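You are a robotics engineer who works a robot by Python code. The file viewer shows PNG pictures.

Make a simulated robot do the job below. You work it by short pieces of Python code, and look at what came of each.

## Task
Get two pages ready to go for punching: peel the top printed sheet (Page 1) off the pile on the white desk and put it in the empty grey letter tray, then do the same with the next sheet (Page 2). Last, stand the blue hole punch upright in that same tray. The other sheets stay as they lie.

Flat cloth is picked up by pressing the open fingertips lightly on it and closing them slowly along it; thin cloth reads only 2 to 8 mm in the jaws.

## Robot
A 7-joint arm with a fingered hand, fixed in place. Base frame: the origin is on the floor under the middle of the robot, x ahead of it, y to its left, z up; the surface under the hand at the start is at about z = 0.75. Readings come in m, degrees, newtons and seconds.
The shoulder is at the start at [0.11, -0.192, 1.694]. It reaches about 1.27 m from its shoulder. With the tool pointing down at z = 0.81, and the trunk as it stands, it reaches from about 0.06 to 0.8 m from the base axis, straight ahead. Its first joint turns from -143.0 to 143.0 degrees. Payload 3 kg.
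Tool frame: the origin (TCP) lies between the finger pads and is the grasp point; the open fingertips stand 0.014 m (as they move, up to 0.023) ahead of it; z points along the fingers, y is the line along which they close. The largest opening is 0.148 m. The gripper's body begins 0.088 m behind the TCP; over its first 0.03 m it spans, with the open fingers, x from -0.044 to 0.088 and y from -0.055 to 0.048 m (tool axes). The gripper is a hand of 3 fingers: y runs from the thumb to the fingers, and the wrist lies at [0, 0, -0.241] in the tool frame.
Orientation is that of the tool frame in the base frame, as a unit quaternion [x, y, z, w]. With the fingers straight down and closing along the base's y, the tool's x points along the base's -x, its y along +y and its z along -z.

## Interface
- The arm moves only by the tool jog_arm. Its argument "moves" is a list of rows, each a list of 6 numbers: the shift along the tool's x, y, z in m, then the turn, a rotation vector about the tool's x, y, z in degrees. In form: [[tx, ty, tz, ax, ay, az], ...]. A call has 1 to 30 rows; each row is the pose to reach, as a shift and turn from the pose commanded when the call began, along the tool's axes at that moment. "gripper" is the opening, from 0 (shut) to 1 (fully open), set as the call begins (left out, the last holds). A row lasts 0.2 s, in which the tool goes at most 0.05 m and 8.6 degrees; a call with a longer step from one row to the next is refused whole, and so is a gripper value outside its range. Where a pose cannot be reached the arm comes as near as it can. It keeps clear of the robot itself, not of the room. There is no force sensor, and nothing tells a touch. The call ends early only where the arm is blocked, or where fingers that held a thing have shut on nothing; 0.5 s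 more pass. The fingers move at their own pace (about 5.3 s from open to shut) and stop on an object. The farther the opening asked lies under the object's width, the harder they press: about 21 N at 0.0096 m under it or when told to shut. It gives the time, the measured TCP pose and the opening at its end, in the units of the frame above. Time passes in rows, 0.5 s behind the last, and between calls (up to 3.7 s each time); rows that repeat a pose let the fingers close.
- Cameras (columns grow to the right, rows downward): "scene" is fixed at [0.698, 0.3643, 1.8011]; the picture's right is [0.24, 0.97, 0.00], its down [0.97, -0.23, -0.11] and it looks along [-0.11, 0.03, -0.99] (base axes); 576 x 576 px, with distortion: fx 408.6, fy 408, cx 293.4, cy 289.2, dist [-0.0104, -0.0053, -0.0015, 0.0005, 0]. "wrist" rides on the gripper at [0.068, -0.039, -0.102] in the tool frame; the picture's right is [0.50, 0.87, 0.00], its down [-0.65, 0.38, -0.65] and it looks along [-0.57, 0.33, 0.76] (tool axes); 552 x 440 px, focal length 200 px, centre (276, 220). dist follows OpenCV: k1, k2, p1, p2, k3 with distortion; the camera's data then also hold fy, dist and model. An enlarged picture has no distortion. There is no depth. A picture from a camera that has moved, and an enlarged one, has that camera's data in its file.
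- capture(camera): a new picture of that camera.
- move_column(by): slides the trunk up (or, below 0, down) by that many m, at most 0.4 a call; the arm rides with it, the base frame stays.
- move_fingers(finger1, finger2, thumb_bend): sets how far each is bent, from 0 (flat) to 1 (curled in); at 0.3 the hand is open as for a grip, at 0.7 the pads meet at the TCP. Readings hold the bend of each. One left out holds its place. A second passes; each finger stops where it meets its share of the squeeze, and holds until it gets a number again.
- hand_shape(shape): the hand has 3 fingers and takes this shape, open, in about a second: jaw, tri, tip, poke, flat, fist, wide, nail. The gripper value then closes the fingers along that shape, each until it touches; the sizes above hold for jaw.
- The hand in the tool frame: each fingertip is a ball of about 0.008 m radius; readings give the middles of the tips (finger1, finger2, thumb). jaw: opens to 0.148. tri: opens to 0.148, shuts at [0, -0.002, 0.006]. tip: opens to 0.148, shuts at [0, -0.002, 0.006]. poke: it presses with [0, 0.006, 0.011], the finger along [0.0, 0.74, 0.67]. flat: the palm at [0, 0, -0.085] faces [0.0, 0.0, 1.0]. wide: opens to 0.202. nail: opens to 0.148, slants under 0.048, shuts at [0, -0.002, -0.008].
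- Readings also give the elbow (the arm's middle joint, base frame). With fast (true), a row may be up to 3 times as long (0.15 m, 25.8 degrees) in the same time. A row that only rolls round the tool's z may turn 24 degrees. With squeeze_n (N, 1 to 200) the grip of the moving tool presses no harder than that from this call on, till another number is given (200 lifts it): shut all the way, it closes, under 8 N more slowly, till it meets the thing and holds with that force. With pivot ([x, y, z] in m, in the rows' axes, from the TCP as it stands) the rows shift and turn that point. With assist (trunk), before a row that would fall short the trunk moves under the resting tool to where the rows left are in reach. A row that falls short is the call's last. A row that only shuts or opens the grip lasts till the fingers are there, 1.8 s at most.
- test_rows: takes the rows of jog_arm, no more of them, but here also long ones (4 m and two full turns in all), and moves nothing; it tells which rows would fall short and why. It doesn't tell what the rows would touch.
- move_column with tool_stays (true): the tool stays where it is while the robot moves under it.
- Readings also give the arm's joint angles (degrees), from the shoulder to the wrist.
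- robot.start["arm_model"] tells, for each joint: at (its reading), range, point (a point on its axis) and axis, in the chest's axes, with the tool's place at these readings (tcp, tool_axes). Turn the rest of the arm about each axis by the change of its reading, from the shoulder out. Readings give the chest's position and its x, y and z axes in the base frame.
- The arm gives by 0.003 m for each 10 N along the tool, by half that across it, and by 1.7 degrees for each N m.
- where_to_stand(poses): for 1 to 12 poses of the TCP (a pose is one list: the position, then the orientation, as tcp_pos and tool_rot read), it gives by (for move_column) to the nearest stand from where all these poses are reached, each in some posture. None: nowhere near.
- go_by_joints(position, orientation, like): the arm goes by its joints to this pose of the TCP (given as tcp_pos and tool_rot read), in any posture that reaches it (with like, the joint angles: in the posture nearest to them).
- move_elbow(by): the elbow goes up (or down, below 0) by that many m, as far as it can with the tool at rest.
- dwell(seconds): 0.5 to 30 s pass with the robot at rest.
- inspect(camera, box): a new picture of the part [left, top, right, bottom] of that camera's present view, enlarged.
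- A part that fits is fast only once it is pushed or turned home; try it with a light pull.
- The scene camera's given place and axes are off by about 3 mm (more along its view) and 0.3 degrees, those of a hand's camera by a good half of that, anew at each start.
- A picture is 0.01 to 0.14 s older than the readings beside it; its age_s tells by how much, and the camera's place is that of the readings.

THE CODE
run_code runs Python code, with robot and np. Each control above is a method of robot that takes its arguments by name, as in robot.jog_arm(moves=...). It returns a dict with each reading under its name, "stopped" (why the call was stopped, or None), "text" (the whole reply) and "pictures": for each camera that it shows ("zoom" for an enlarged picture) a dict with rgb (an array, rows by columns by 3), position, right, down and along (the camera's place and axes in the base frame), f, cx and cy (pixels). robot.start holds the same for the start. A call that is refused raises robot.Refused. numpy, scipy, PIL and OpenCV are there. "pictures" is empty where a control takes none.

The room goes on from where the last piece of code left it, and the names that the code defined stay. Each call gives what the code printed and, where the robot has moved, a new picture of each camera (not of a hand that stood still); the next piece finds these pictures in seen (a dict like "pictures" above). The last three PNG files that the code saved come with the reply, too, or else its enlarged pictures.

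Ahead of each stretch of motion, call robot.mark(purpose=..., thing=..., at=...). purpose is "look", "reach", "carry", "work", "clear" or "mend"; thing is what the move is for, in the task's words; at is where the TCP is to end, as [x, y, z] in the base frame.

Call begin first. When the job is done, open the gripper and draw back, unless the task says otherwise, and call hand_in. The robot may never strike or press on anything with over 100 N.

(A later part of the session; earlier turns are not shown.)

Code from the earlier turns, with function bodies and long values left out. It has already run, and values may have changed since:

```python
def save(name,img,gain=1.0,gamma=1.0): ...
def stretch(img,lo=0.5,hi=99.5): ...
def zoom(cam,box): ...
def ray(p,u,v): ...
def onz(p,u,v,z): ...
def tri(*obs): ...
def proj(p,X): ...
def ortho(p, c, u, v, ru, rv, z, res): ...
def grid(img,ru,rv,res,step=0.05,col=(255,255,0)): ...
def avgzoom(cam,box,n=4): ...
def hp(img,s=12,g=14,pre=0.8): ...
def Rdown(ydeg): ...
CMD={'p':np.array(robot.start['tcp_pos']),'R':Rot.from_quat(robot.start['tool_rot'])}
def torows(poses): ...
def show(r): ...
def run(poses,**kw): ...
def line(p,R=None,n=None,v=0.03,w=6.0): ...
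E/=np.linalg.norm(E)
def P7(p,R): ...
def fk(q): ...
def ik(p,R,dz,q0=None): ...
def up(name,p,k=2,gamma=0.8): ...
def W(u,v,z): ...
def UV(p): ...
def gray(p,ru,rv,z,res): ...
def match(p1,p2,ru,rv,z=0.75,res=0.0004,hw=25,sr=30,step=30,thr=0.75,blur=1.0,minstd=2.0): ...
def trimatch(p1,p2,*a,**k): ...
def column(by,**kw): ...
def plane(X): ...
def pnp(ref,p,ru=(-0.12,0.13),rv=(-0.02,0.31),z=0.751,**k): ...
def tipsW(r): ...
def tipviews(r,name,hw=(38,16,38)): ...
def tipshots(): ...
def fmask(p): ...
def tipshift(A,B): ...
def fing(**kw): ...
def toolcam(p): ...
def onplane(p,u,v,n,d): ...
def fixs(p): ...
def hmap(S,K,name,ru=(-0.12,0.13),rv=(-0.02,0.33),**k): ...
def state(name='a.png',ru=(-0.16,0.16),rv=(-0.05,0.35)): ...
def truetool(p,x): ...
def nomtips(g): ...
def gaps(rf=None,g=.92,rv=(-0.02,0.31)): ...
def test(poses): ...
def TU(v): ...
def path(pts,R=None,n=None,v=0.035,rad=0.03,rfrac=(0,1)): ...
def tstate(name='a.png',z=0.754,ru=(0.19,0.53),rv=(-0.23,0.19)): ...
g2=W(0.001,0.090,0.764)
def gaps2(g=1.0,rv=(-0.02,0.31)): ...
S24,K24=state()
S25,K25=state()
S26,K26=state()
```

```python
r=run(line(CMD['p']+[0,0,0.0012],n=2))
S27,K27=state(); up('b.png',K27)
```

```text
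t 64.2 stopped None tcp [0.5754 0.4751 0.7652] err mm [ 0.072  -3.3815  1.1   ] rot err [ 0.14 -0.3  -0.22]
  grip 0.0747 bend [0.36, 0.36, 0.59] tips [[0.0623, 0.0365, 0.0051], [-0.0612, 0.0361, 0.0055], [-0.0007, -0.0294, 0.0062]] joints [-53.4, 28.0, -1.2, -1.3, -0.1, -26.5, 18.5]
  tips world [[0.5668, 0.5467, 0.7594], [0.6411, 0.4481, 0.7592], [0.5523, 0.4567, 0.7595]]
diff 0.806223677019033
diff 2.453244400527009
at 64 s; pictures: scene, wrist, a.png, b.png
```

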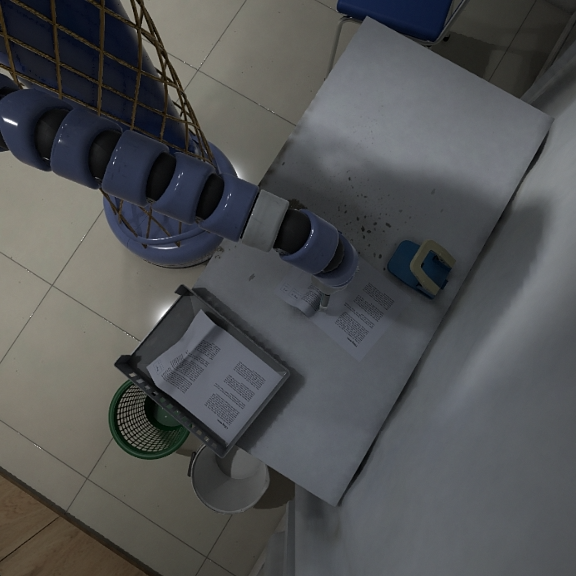

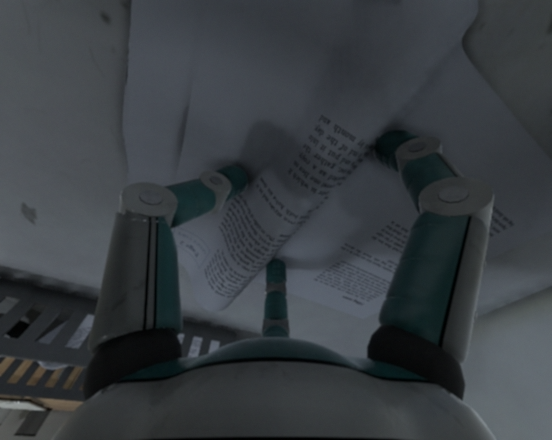

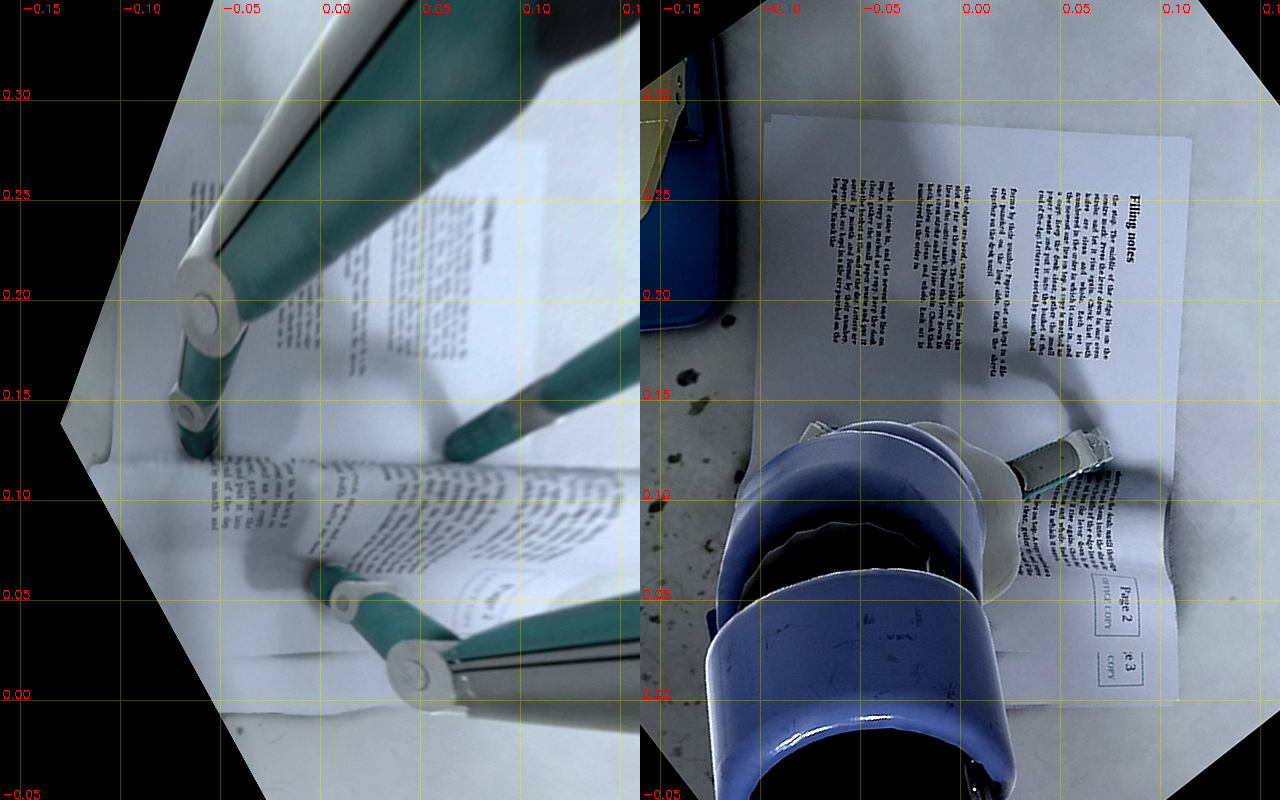

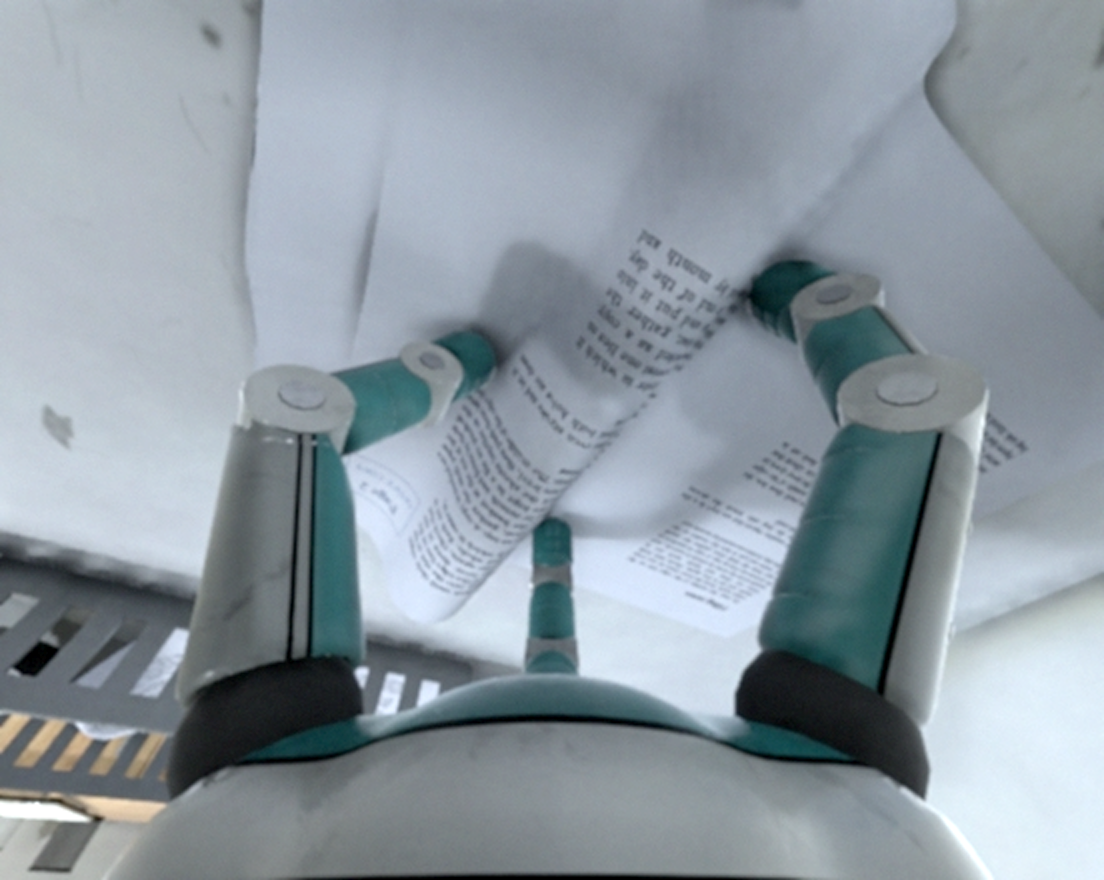

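```python
r=run(line(CMD['p']+[0,0,0.0013],n=2))
S28,K28=state(); up('b.png',K28)
```

```text
t 65.0 stopped None tcp [0.575  0.4768 0.7648] err mm [-0.328  -1.6815 -0.6   ] rot err [ 0.09 -0.41 -0.22]
  grip 0.0731 bend [0.36, 0.36, 0.6] tips [[0.0606, 0.0366, 0.0054], [-0.0613, 0.0355, 0.007], [-0.0001, -0.0278, 0.0057]] joints [-53.4, 28.3, -1.3, -1.9, -0.1, -26.0, 18.6]
  tips world [[0.5675, 0.5471, 0.7586], [0.6403, 0.4493, 0.7574], [0.5529, 0.4599, 0.7595]]
diff 0.8054380063657407
diff 6.314975845410628
at 65 s; pictures: scene, wrist, a.png, b.png
```

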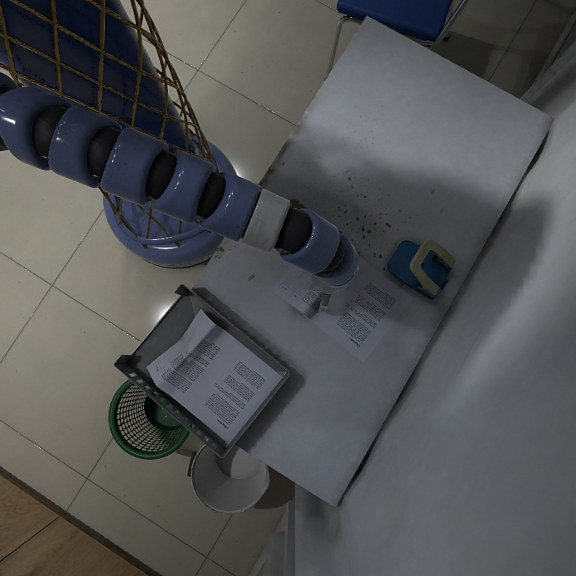

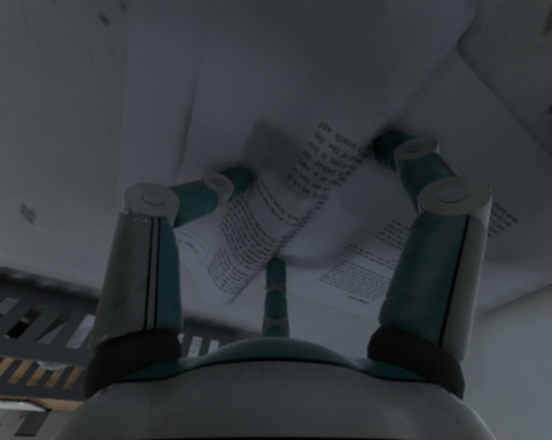

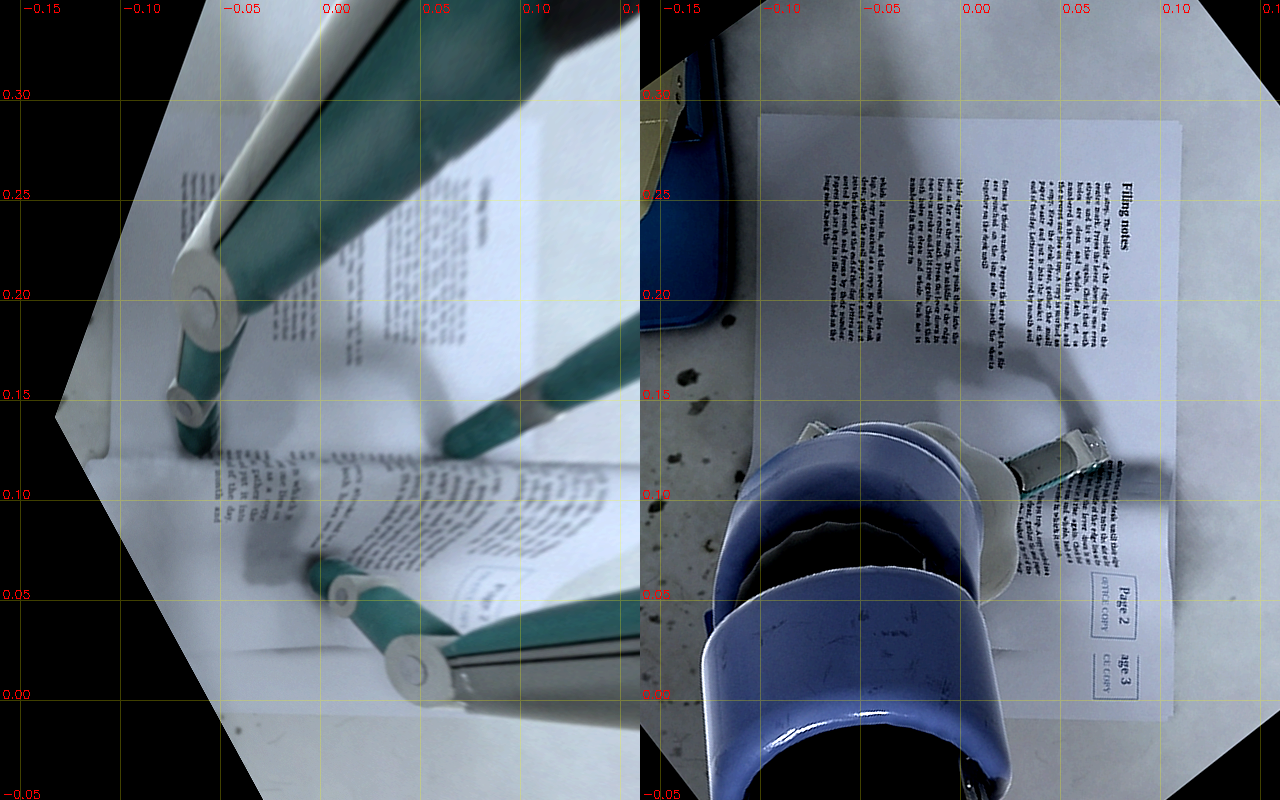

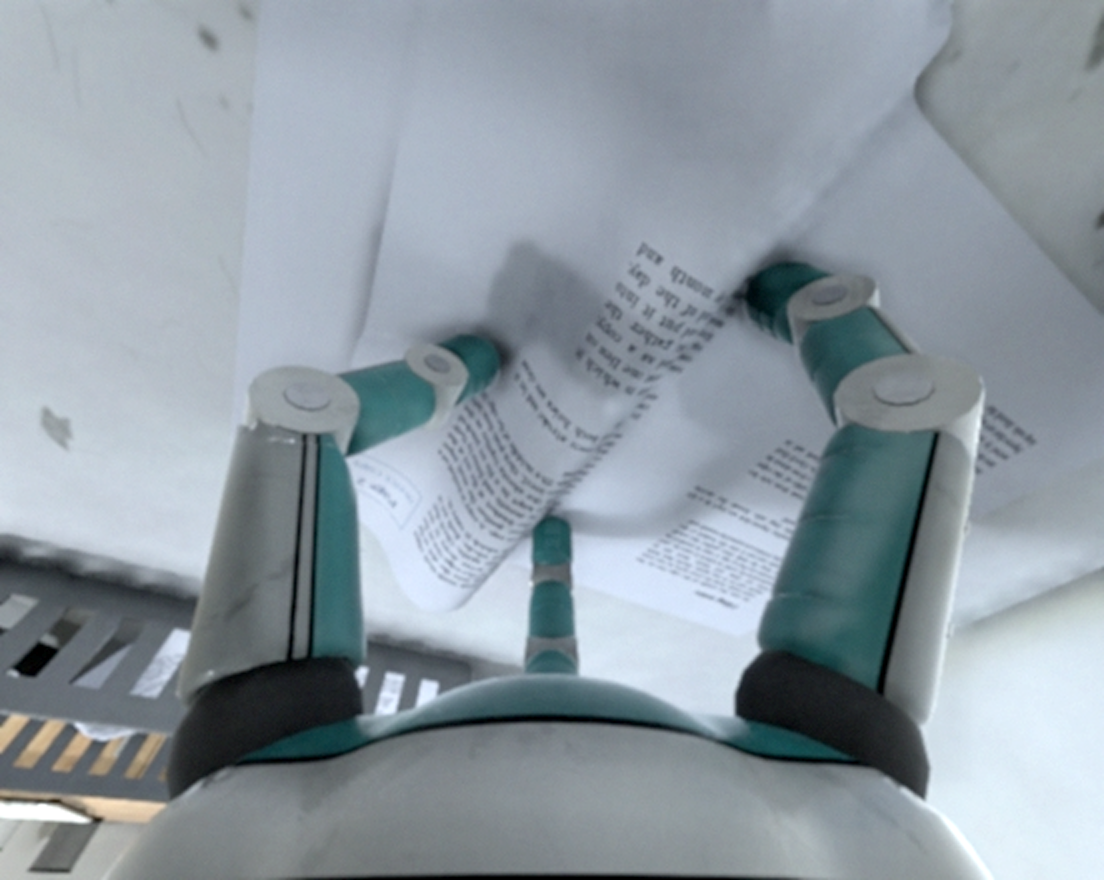

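```python
robot.mark(purpose='work',thing='next sheet (Page 2)',at=list(map(float,g2+[0,0,0.008])))
r=fing(thumb_bend=0.665)
S29,K29=state(); up('b.png',K29)
a=avgzoom('scene',[272,275,327,330],4); b=avgzoom('scene',[340,325,380,365],4); c=avgzoom('scene',[390,275,430,315],4)
save('c.png',np.hstack([stretch(x['rgbf']) for x in (a,b,c)]))
```

```text
t 66.2 stopped None tcp [0.5748 0.477  0.765 ] err mm [-0.528  -1.4815 -0.4   ] rot err [ 0.19 -0.46 -0.12]
  grip 0.065 bend [0.36, 0.36, 0.66] tips [[0.061, 0.0364, 0.0054], [-0.0598, 0.0347, 0.0053], [-0.0004, -0.0157, 0.0061]] joints [-53.4, 28.4, -1.3, -2.1, -0.1, -25.9, 18.7]
  tips world [[0.5668, 0.5475, 0.7589], [0.6386, 0.4504, 0.7594], [0.5625, 0.4671, 0.7591]]
diff 0.8055635931069959
diff 2.0965634606938957
diff 0.8060347945601852
diff 0.8097853170010288
diff 0.806446719071502
at 66 s; pictures: scene, wrist, a.png, b.png, c.png
```

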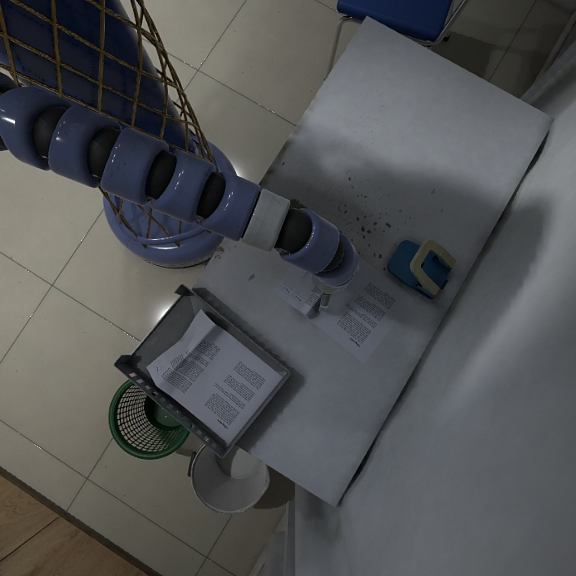

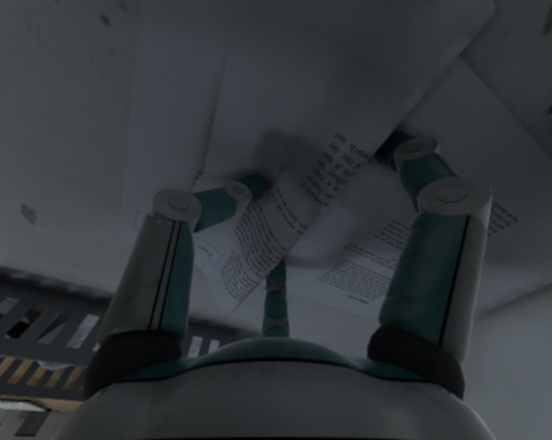

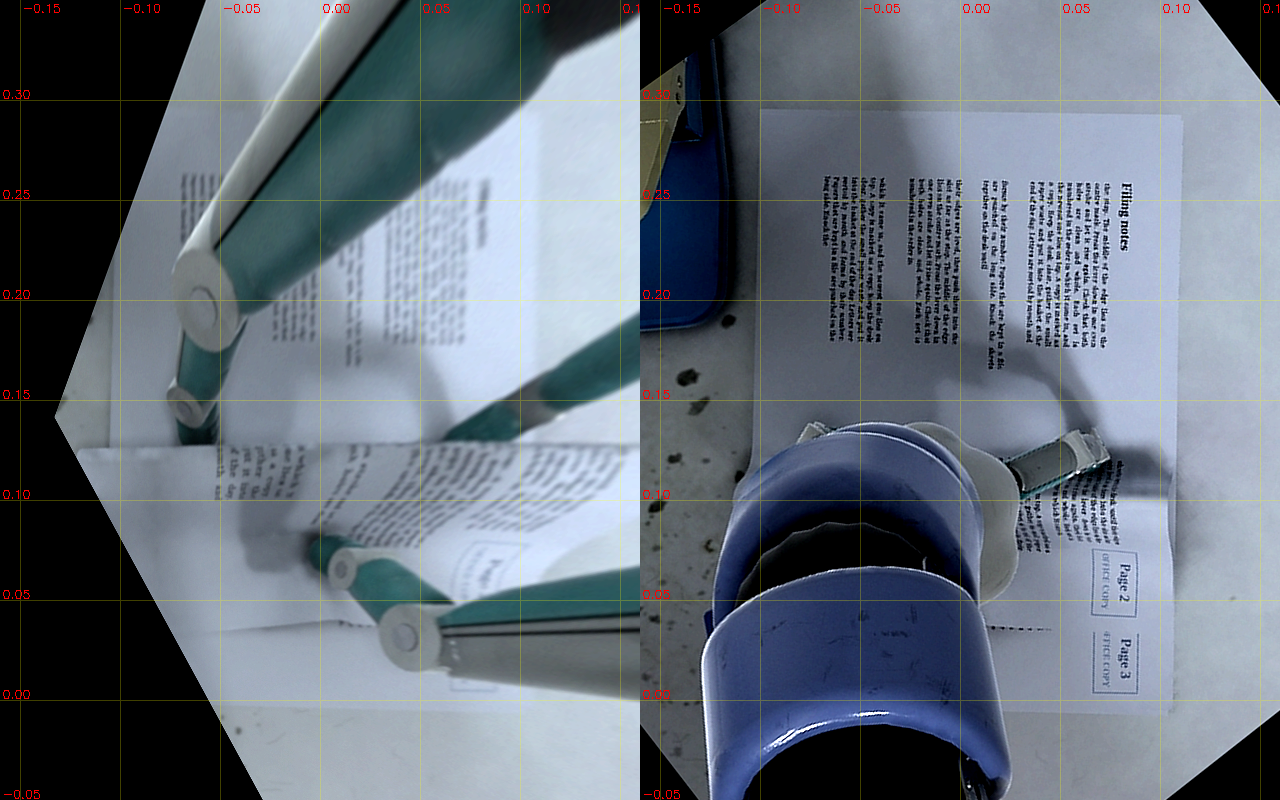

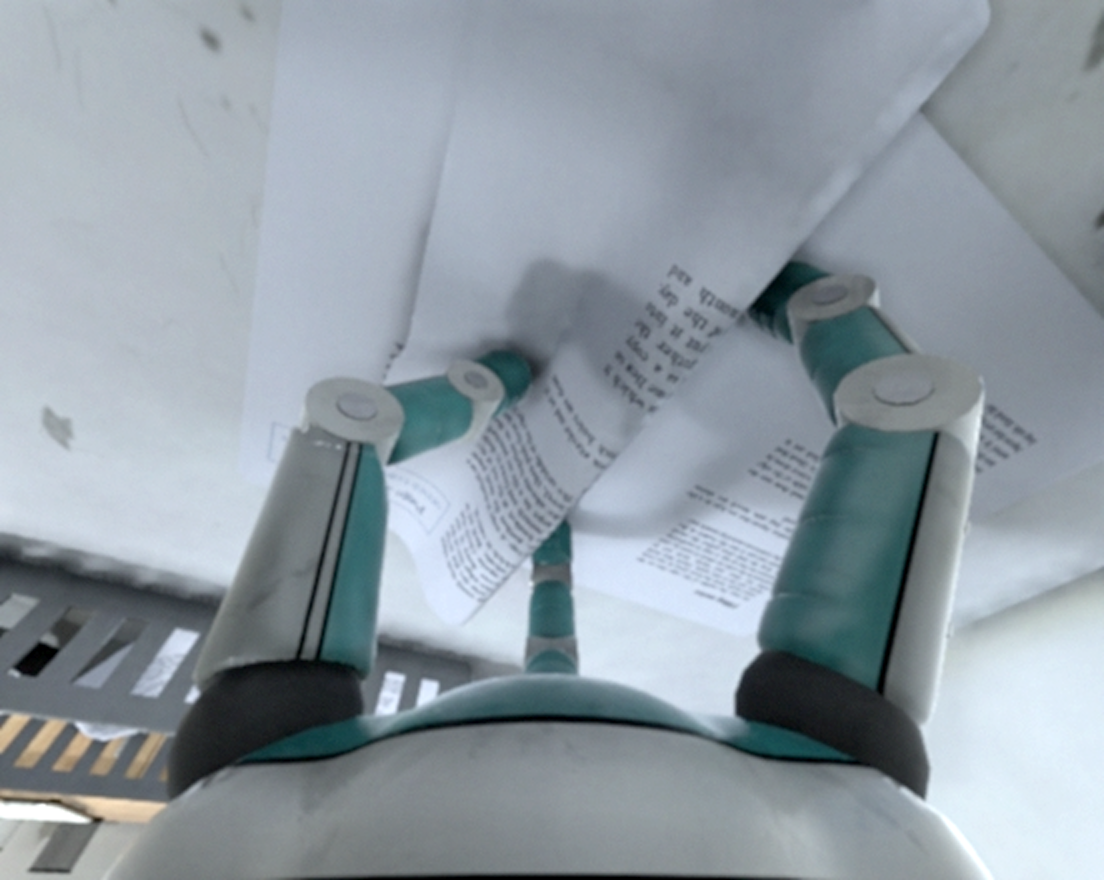

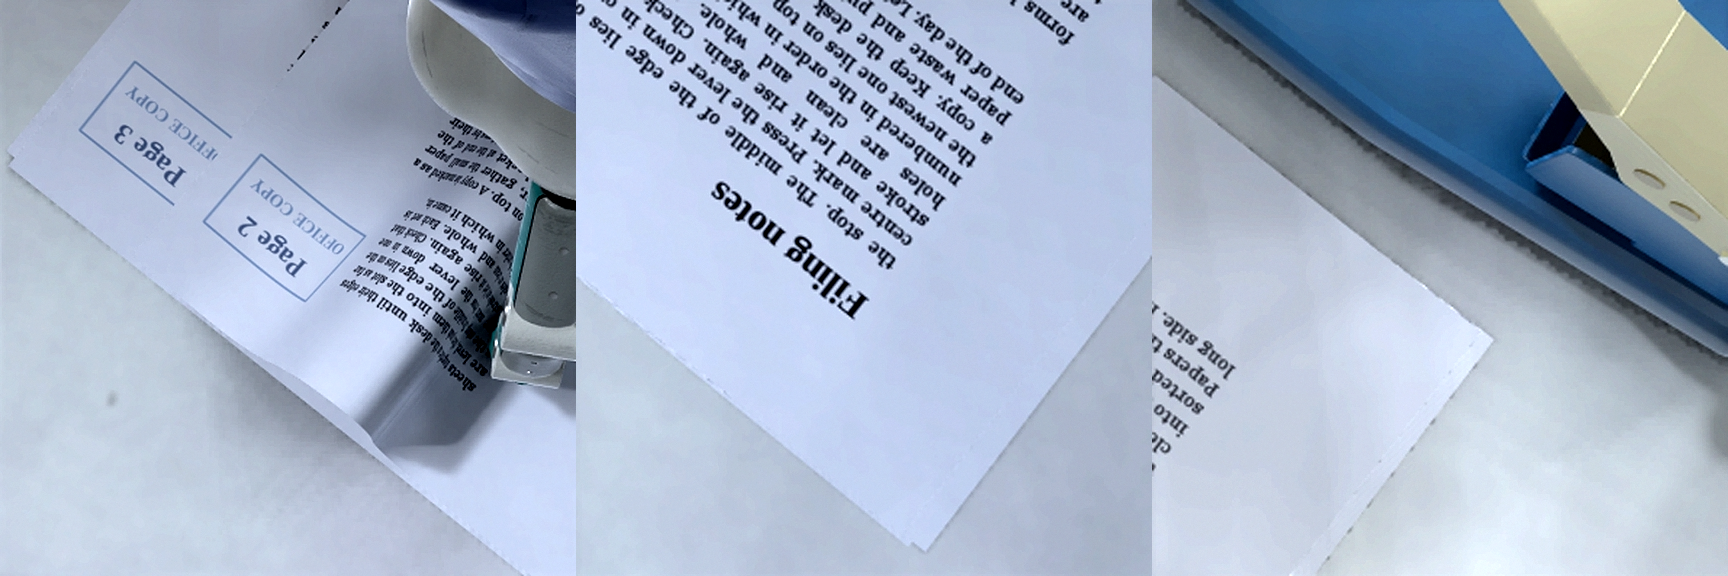

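```python
r=fing(finger1=0.44,finger2=0.44)
r=run(line(CMD['p']+[0,0,0.005]-E*0.001,Rdown(37.4),n=2))
r=fing(finger1=0.57,finger2=0.57)
S30,K30=state(); up('b.png',K30)
```

```text
t 67.1 stopped None tcp [0.575  0.4772 0.7651] err mm [-0.328  -1.2815 -0.3   ] rot err [ 0.29 -0.51 -0.22]
  grip 0.0531 bend [0.43, 0.43, 0.66] tips [[0.0509, 0.0287, 0.0059], [-0.0509, 0.0294, 0.0064], [-0.0004, -0.0157, 0.0061]] joints [-53.4, 28.5, -1.3, -2.2, -0.1, -25.8, 18.7]
  tips world [[0.5671, 0.535, 0.7588], [0.6291, 0.4544, 0.7584], [0.5627, 0.4673, 0.7592]]
t 68.6 stopped None tcp [0.5753 0.4766 0.7704] err mm [ 0.7545 -1.2588  0.    ] rot err [ 0.41 -0.2  -0.12]
  grip 0.0511 bend [0.44, 0.44, 0.66] tips [[0.0493, 0.0291, 0.0059], [-0.0493, 0.0288, 0.0057], [-0.0004, -0.0157, 0.0061]] joints [-53.0, 30.3, -1.5, -5.3, 0.0, -23.1, 18.8]
  tips world [[0.5686, 0.5335, 0.7649], [0.6281, 0.4549, 0.7647], [0.5631, 0.4668, 0.7642]]
t 69.5 stopped None tcp [0.5747 0.4757 0.7698] err mm [ 0.1545 -2.1588 -0.6   ] rot err [ 0.41 -0.2  -0.12]
  grip 0.0298 bend [0.55, 0.55, 0.66] tips [[0.0301, 0.0182, 0.0058], [-0.0309, 0.0183, 0.0062], [-0.0004, -0.0157, 0.0061]] joints [-53.0, 30.3, -1.5, -5.3, 0.0, -23.1, 18.8]
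  tips world [[0.571, 0.5107, 0.7642], [0.608, 0.4622, 0.7636], [0.5625, 0.4659, 0.7636]]
diff 0.804758833269033
diff 1.8945185551163812
at 70 s; pictures: scene, wrist, a.png, b.png
```

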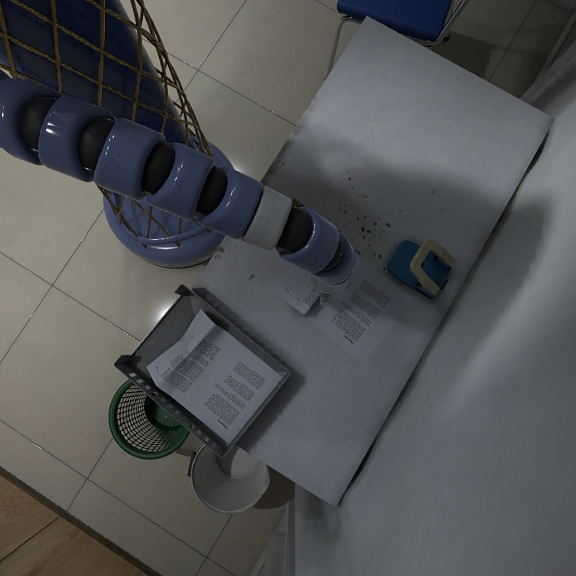

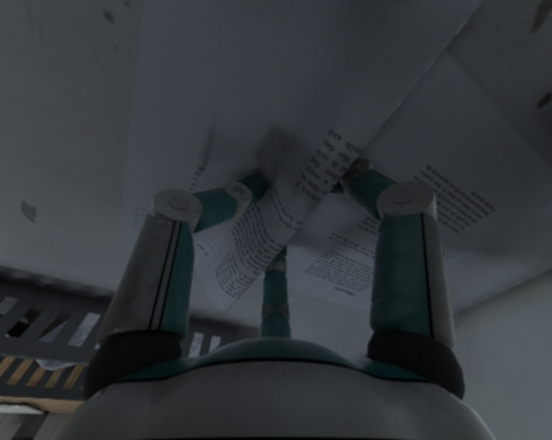

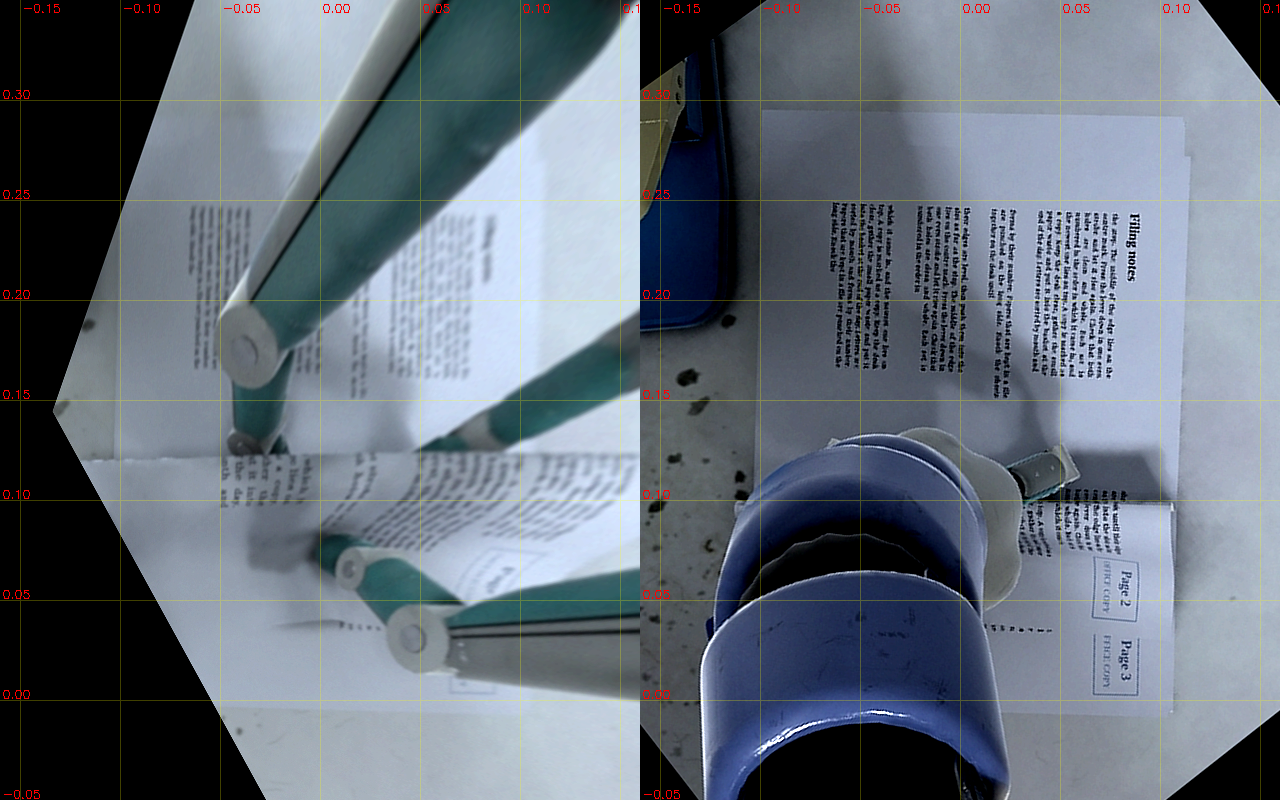

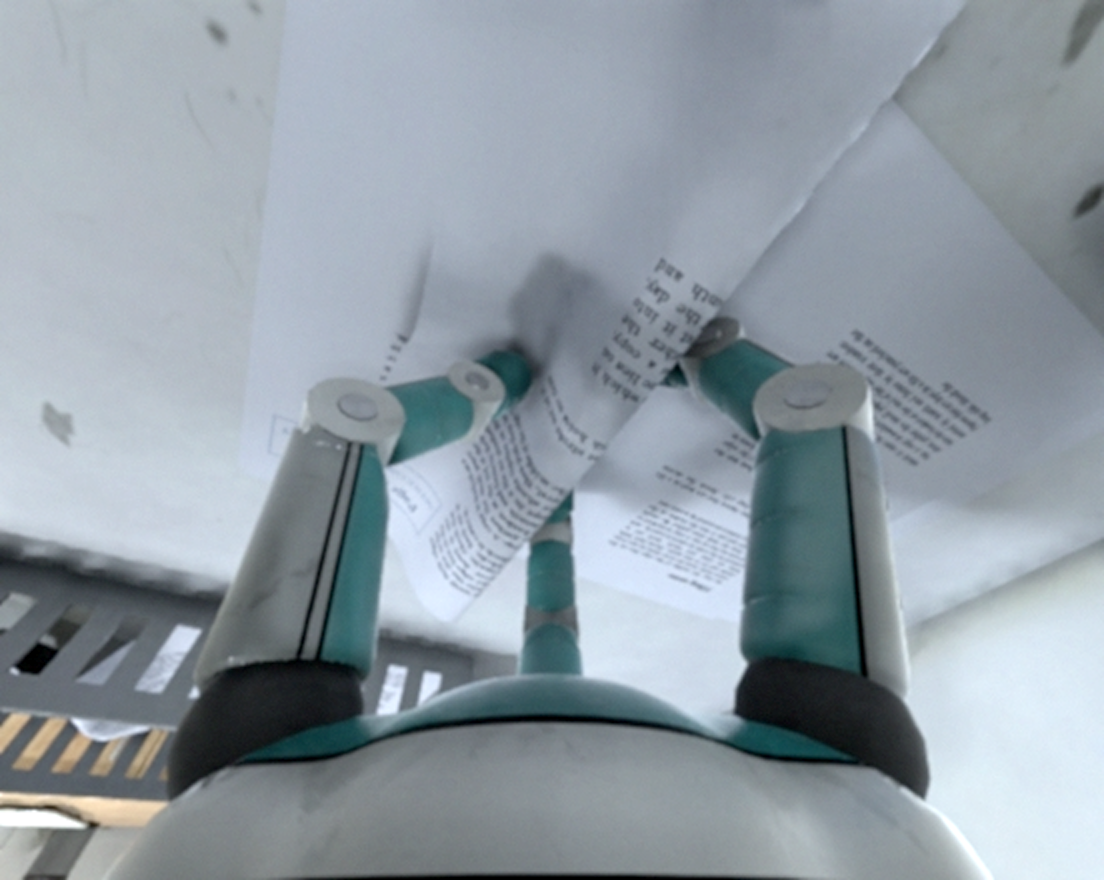

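```python
r=fing(finger1=0.69,finger2=0.69,thumb_bend=0.69)
S31,K31=state('c.png')
pp=line(CMD['p']+E*0.035+[0,0,0.10],n=8)
t=test(pp)
if 'every row is in reach' in t:
    robot.mark(purpose='carry',thing='next sheet (Page 2)',at=list(map(float,W(0.361,-0.045,0.80))))
    r=run(pp)
    S32,K32=state(); up('b.png',K32)
```

```text
t 70.9 stopped None tcp [0.5746 0.4757 0.7699] err mm [ 0.0545 -2.1588 -0.5   ] rot err [ 0.41 -0.2  -0.12]
  grip 0.0036 bend [0.68, 0.68, 0.69] tips [[0.0104, 0.0059, 0.0069], [-0.0092, 0.0064, 0.0063], [0.0004, -0.0102, 0.0058]] joints [-53.0, 30.3, -1.5, -5.3, 0.0, -23.2, 18.8]
  tips world [[0.573, 0.4876, 0.7631], [0.5853, 0.4723, 0.7636], [0.5663, 0.4699, 0.764]]
diff 0.8054711612654321
diff 3.7309425779534475
every row is in reach
fingertips at the last pose, as now bent (base frame): [[0.6, 0.509, 0.864], [0.612, 0.494, 0.865], [0.594, 0.491, 0.865]]
t 73.2 stopped None tcp [0.5982 0.4958 0.8614] err mm [-3.7322 -3.8526 -9.    ] rot err [ 0.41 -0.2  -0.12]
  grip 0.0032 bend [0.69, 0.69, 0.69] tips [[0.0088, 0.0065, 0.0061], [-0.0092, 0.0064, 0.0063], [0.0, -0.0097, 0.0067]] joints [-55.3, 30.0, 0.5, -0.6, 0.0, -29.0, 17.1]
  tips world [[0.5981, 0.5068, 0.8554], [0.6089, 0.4924, 0.8551], [0.5905, 0.49, 0.8546]]
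diff 0.8043659979423868
diff 1.607780248133509
at 73 s; pictures: scene, wrist, c.png, a.png, b.png
```

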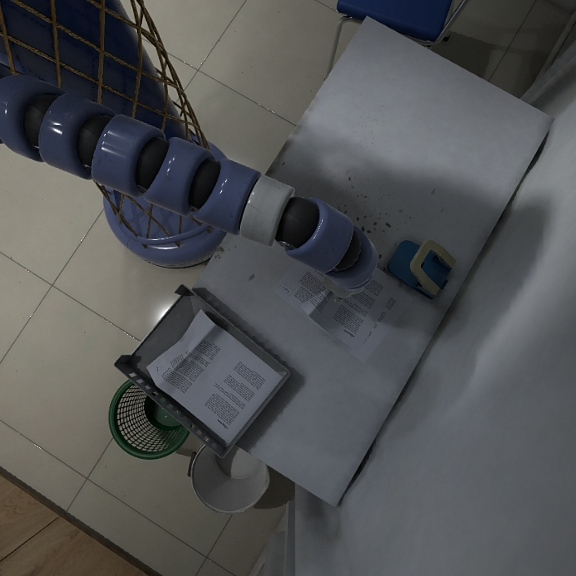

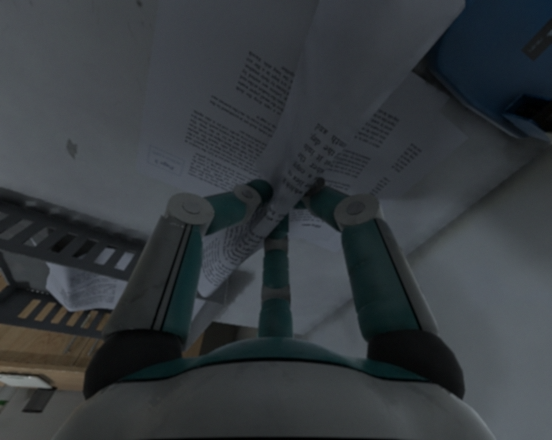

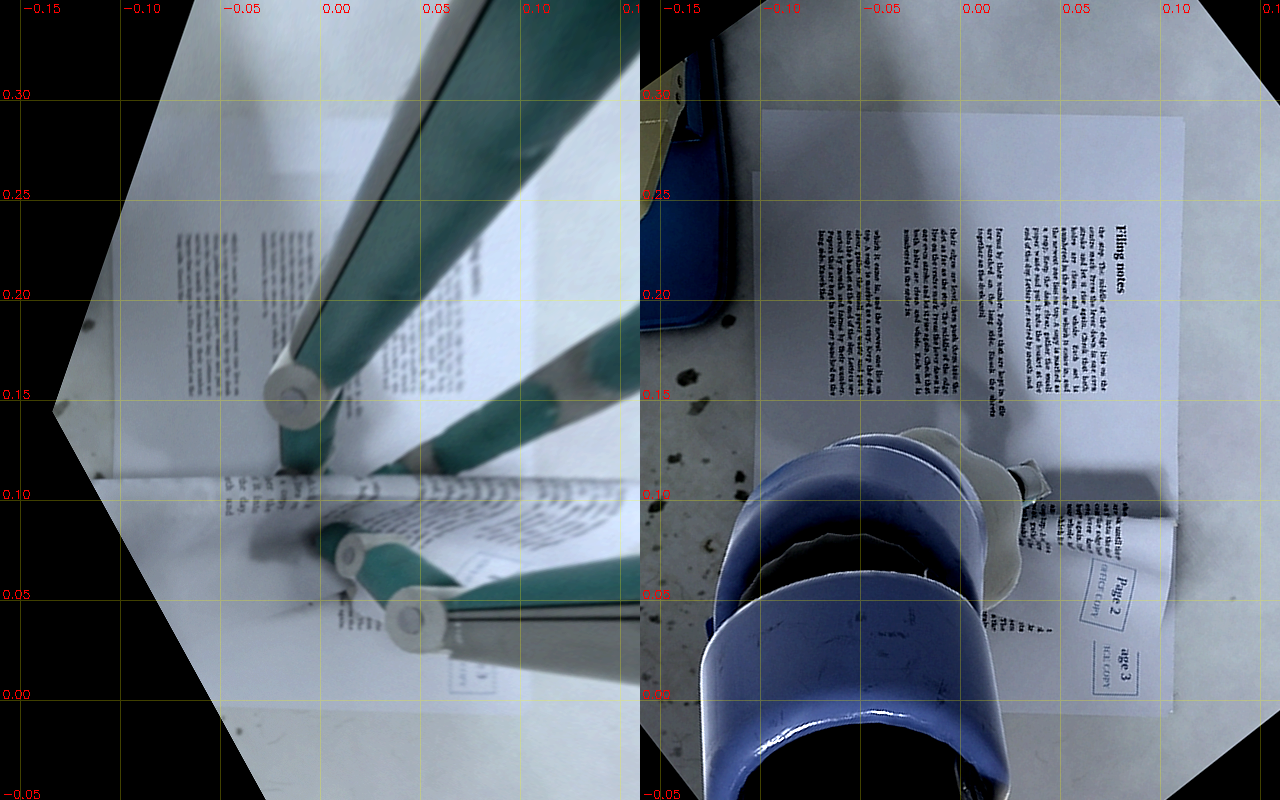

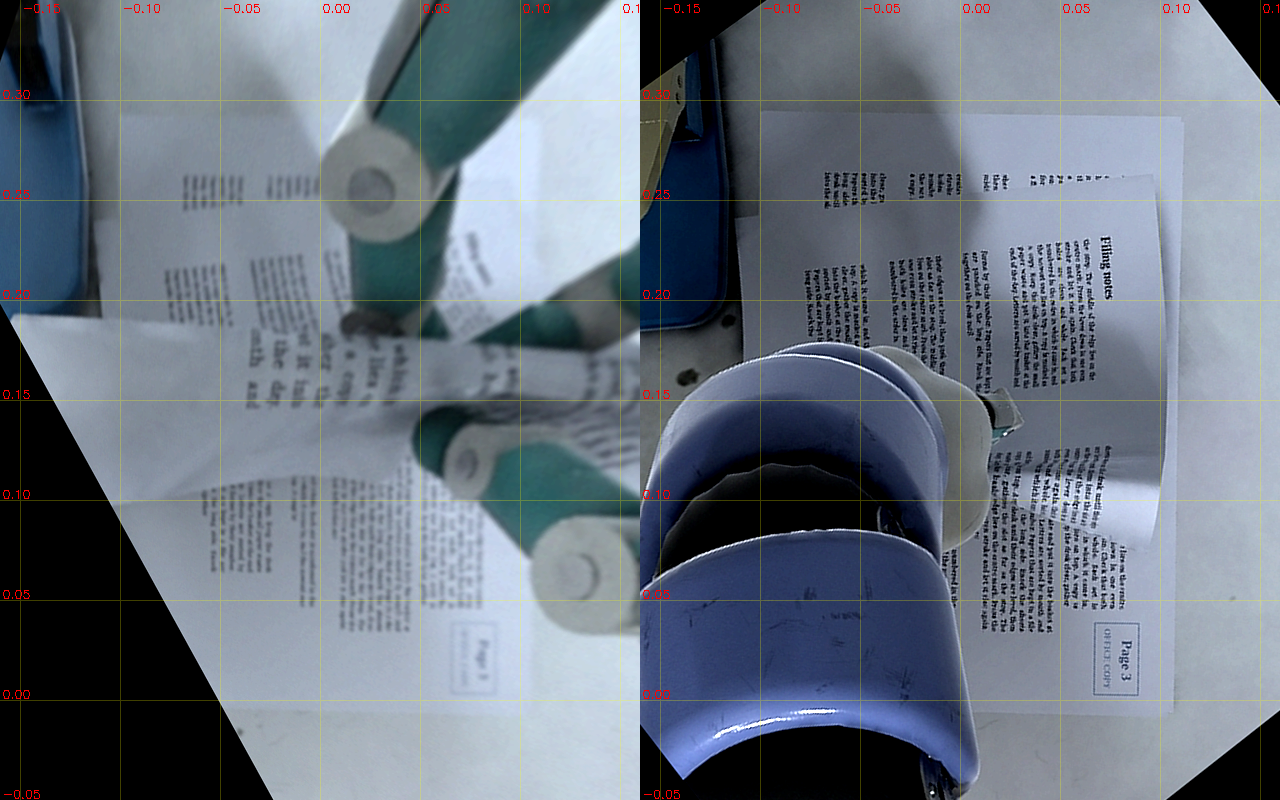

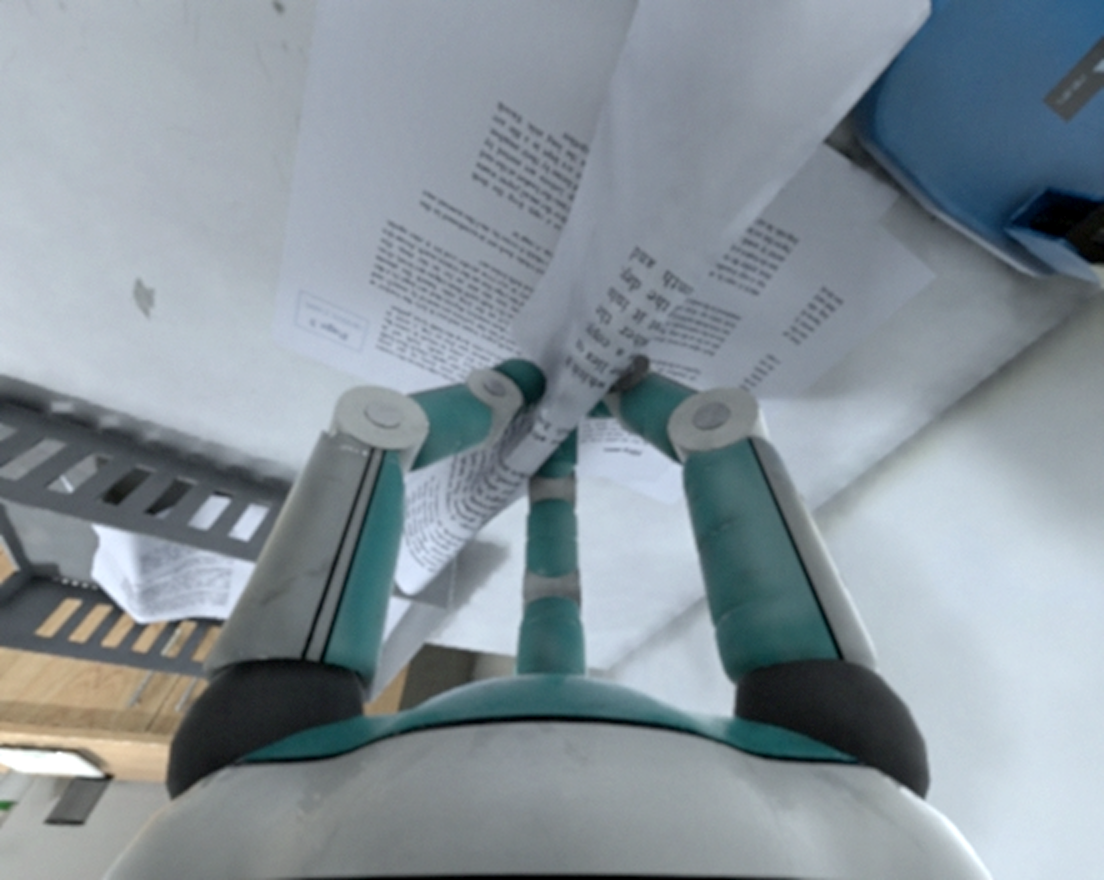

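```python
r=column(0.185); print(r['chest position'])
S33,K33=state(); up('b.png',K33); up('c.png',S33,1.5)
```

```text
t 76.3 stopped None tcp [0.5985 0.4961 1.0461] err mm [-3.4322 -3.5526 -9.3   ] rot err [ 0.41 -0.2  -0.12]
  grip 0.0032 bend [0.69, 0.69, 0.69] tips [[0.0088, 0.0065, 0.0061], [-0.0092, 0.0064, 0.0063], [0.0, -0.0097, 0.0067]] joints [-55.0, 30.2, 0.2, -0.9, 0.0, -28.8, 17.3]
  tips world [[0.5984, 0.5071, 1.0401], [0.6092, 0.4927, 1.0398], [0.5908, 0.4903, 1.0393]]
[0.0025, 0.0017, 1.5186]
diff 0.804857293274177
diff 4.931766029863856
at 77 s; pictures: scene, wrist, a.png, b.png, c.png
```

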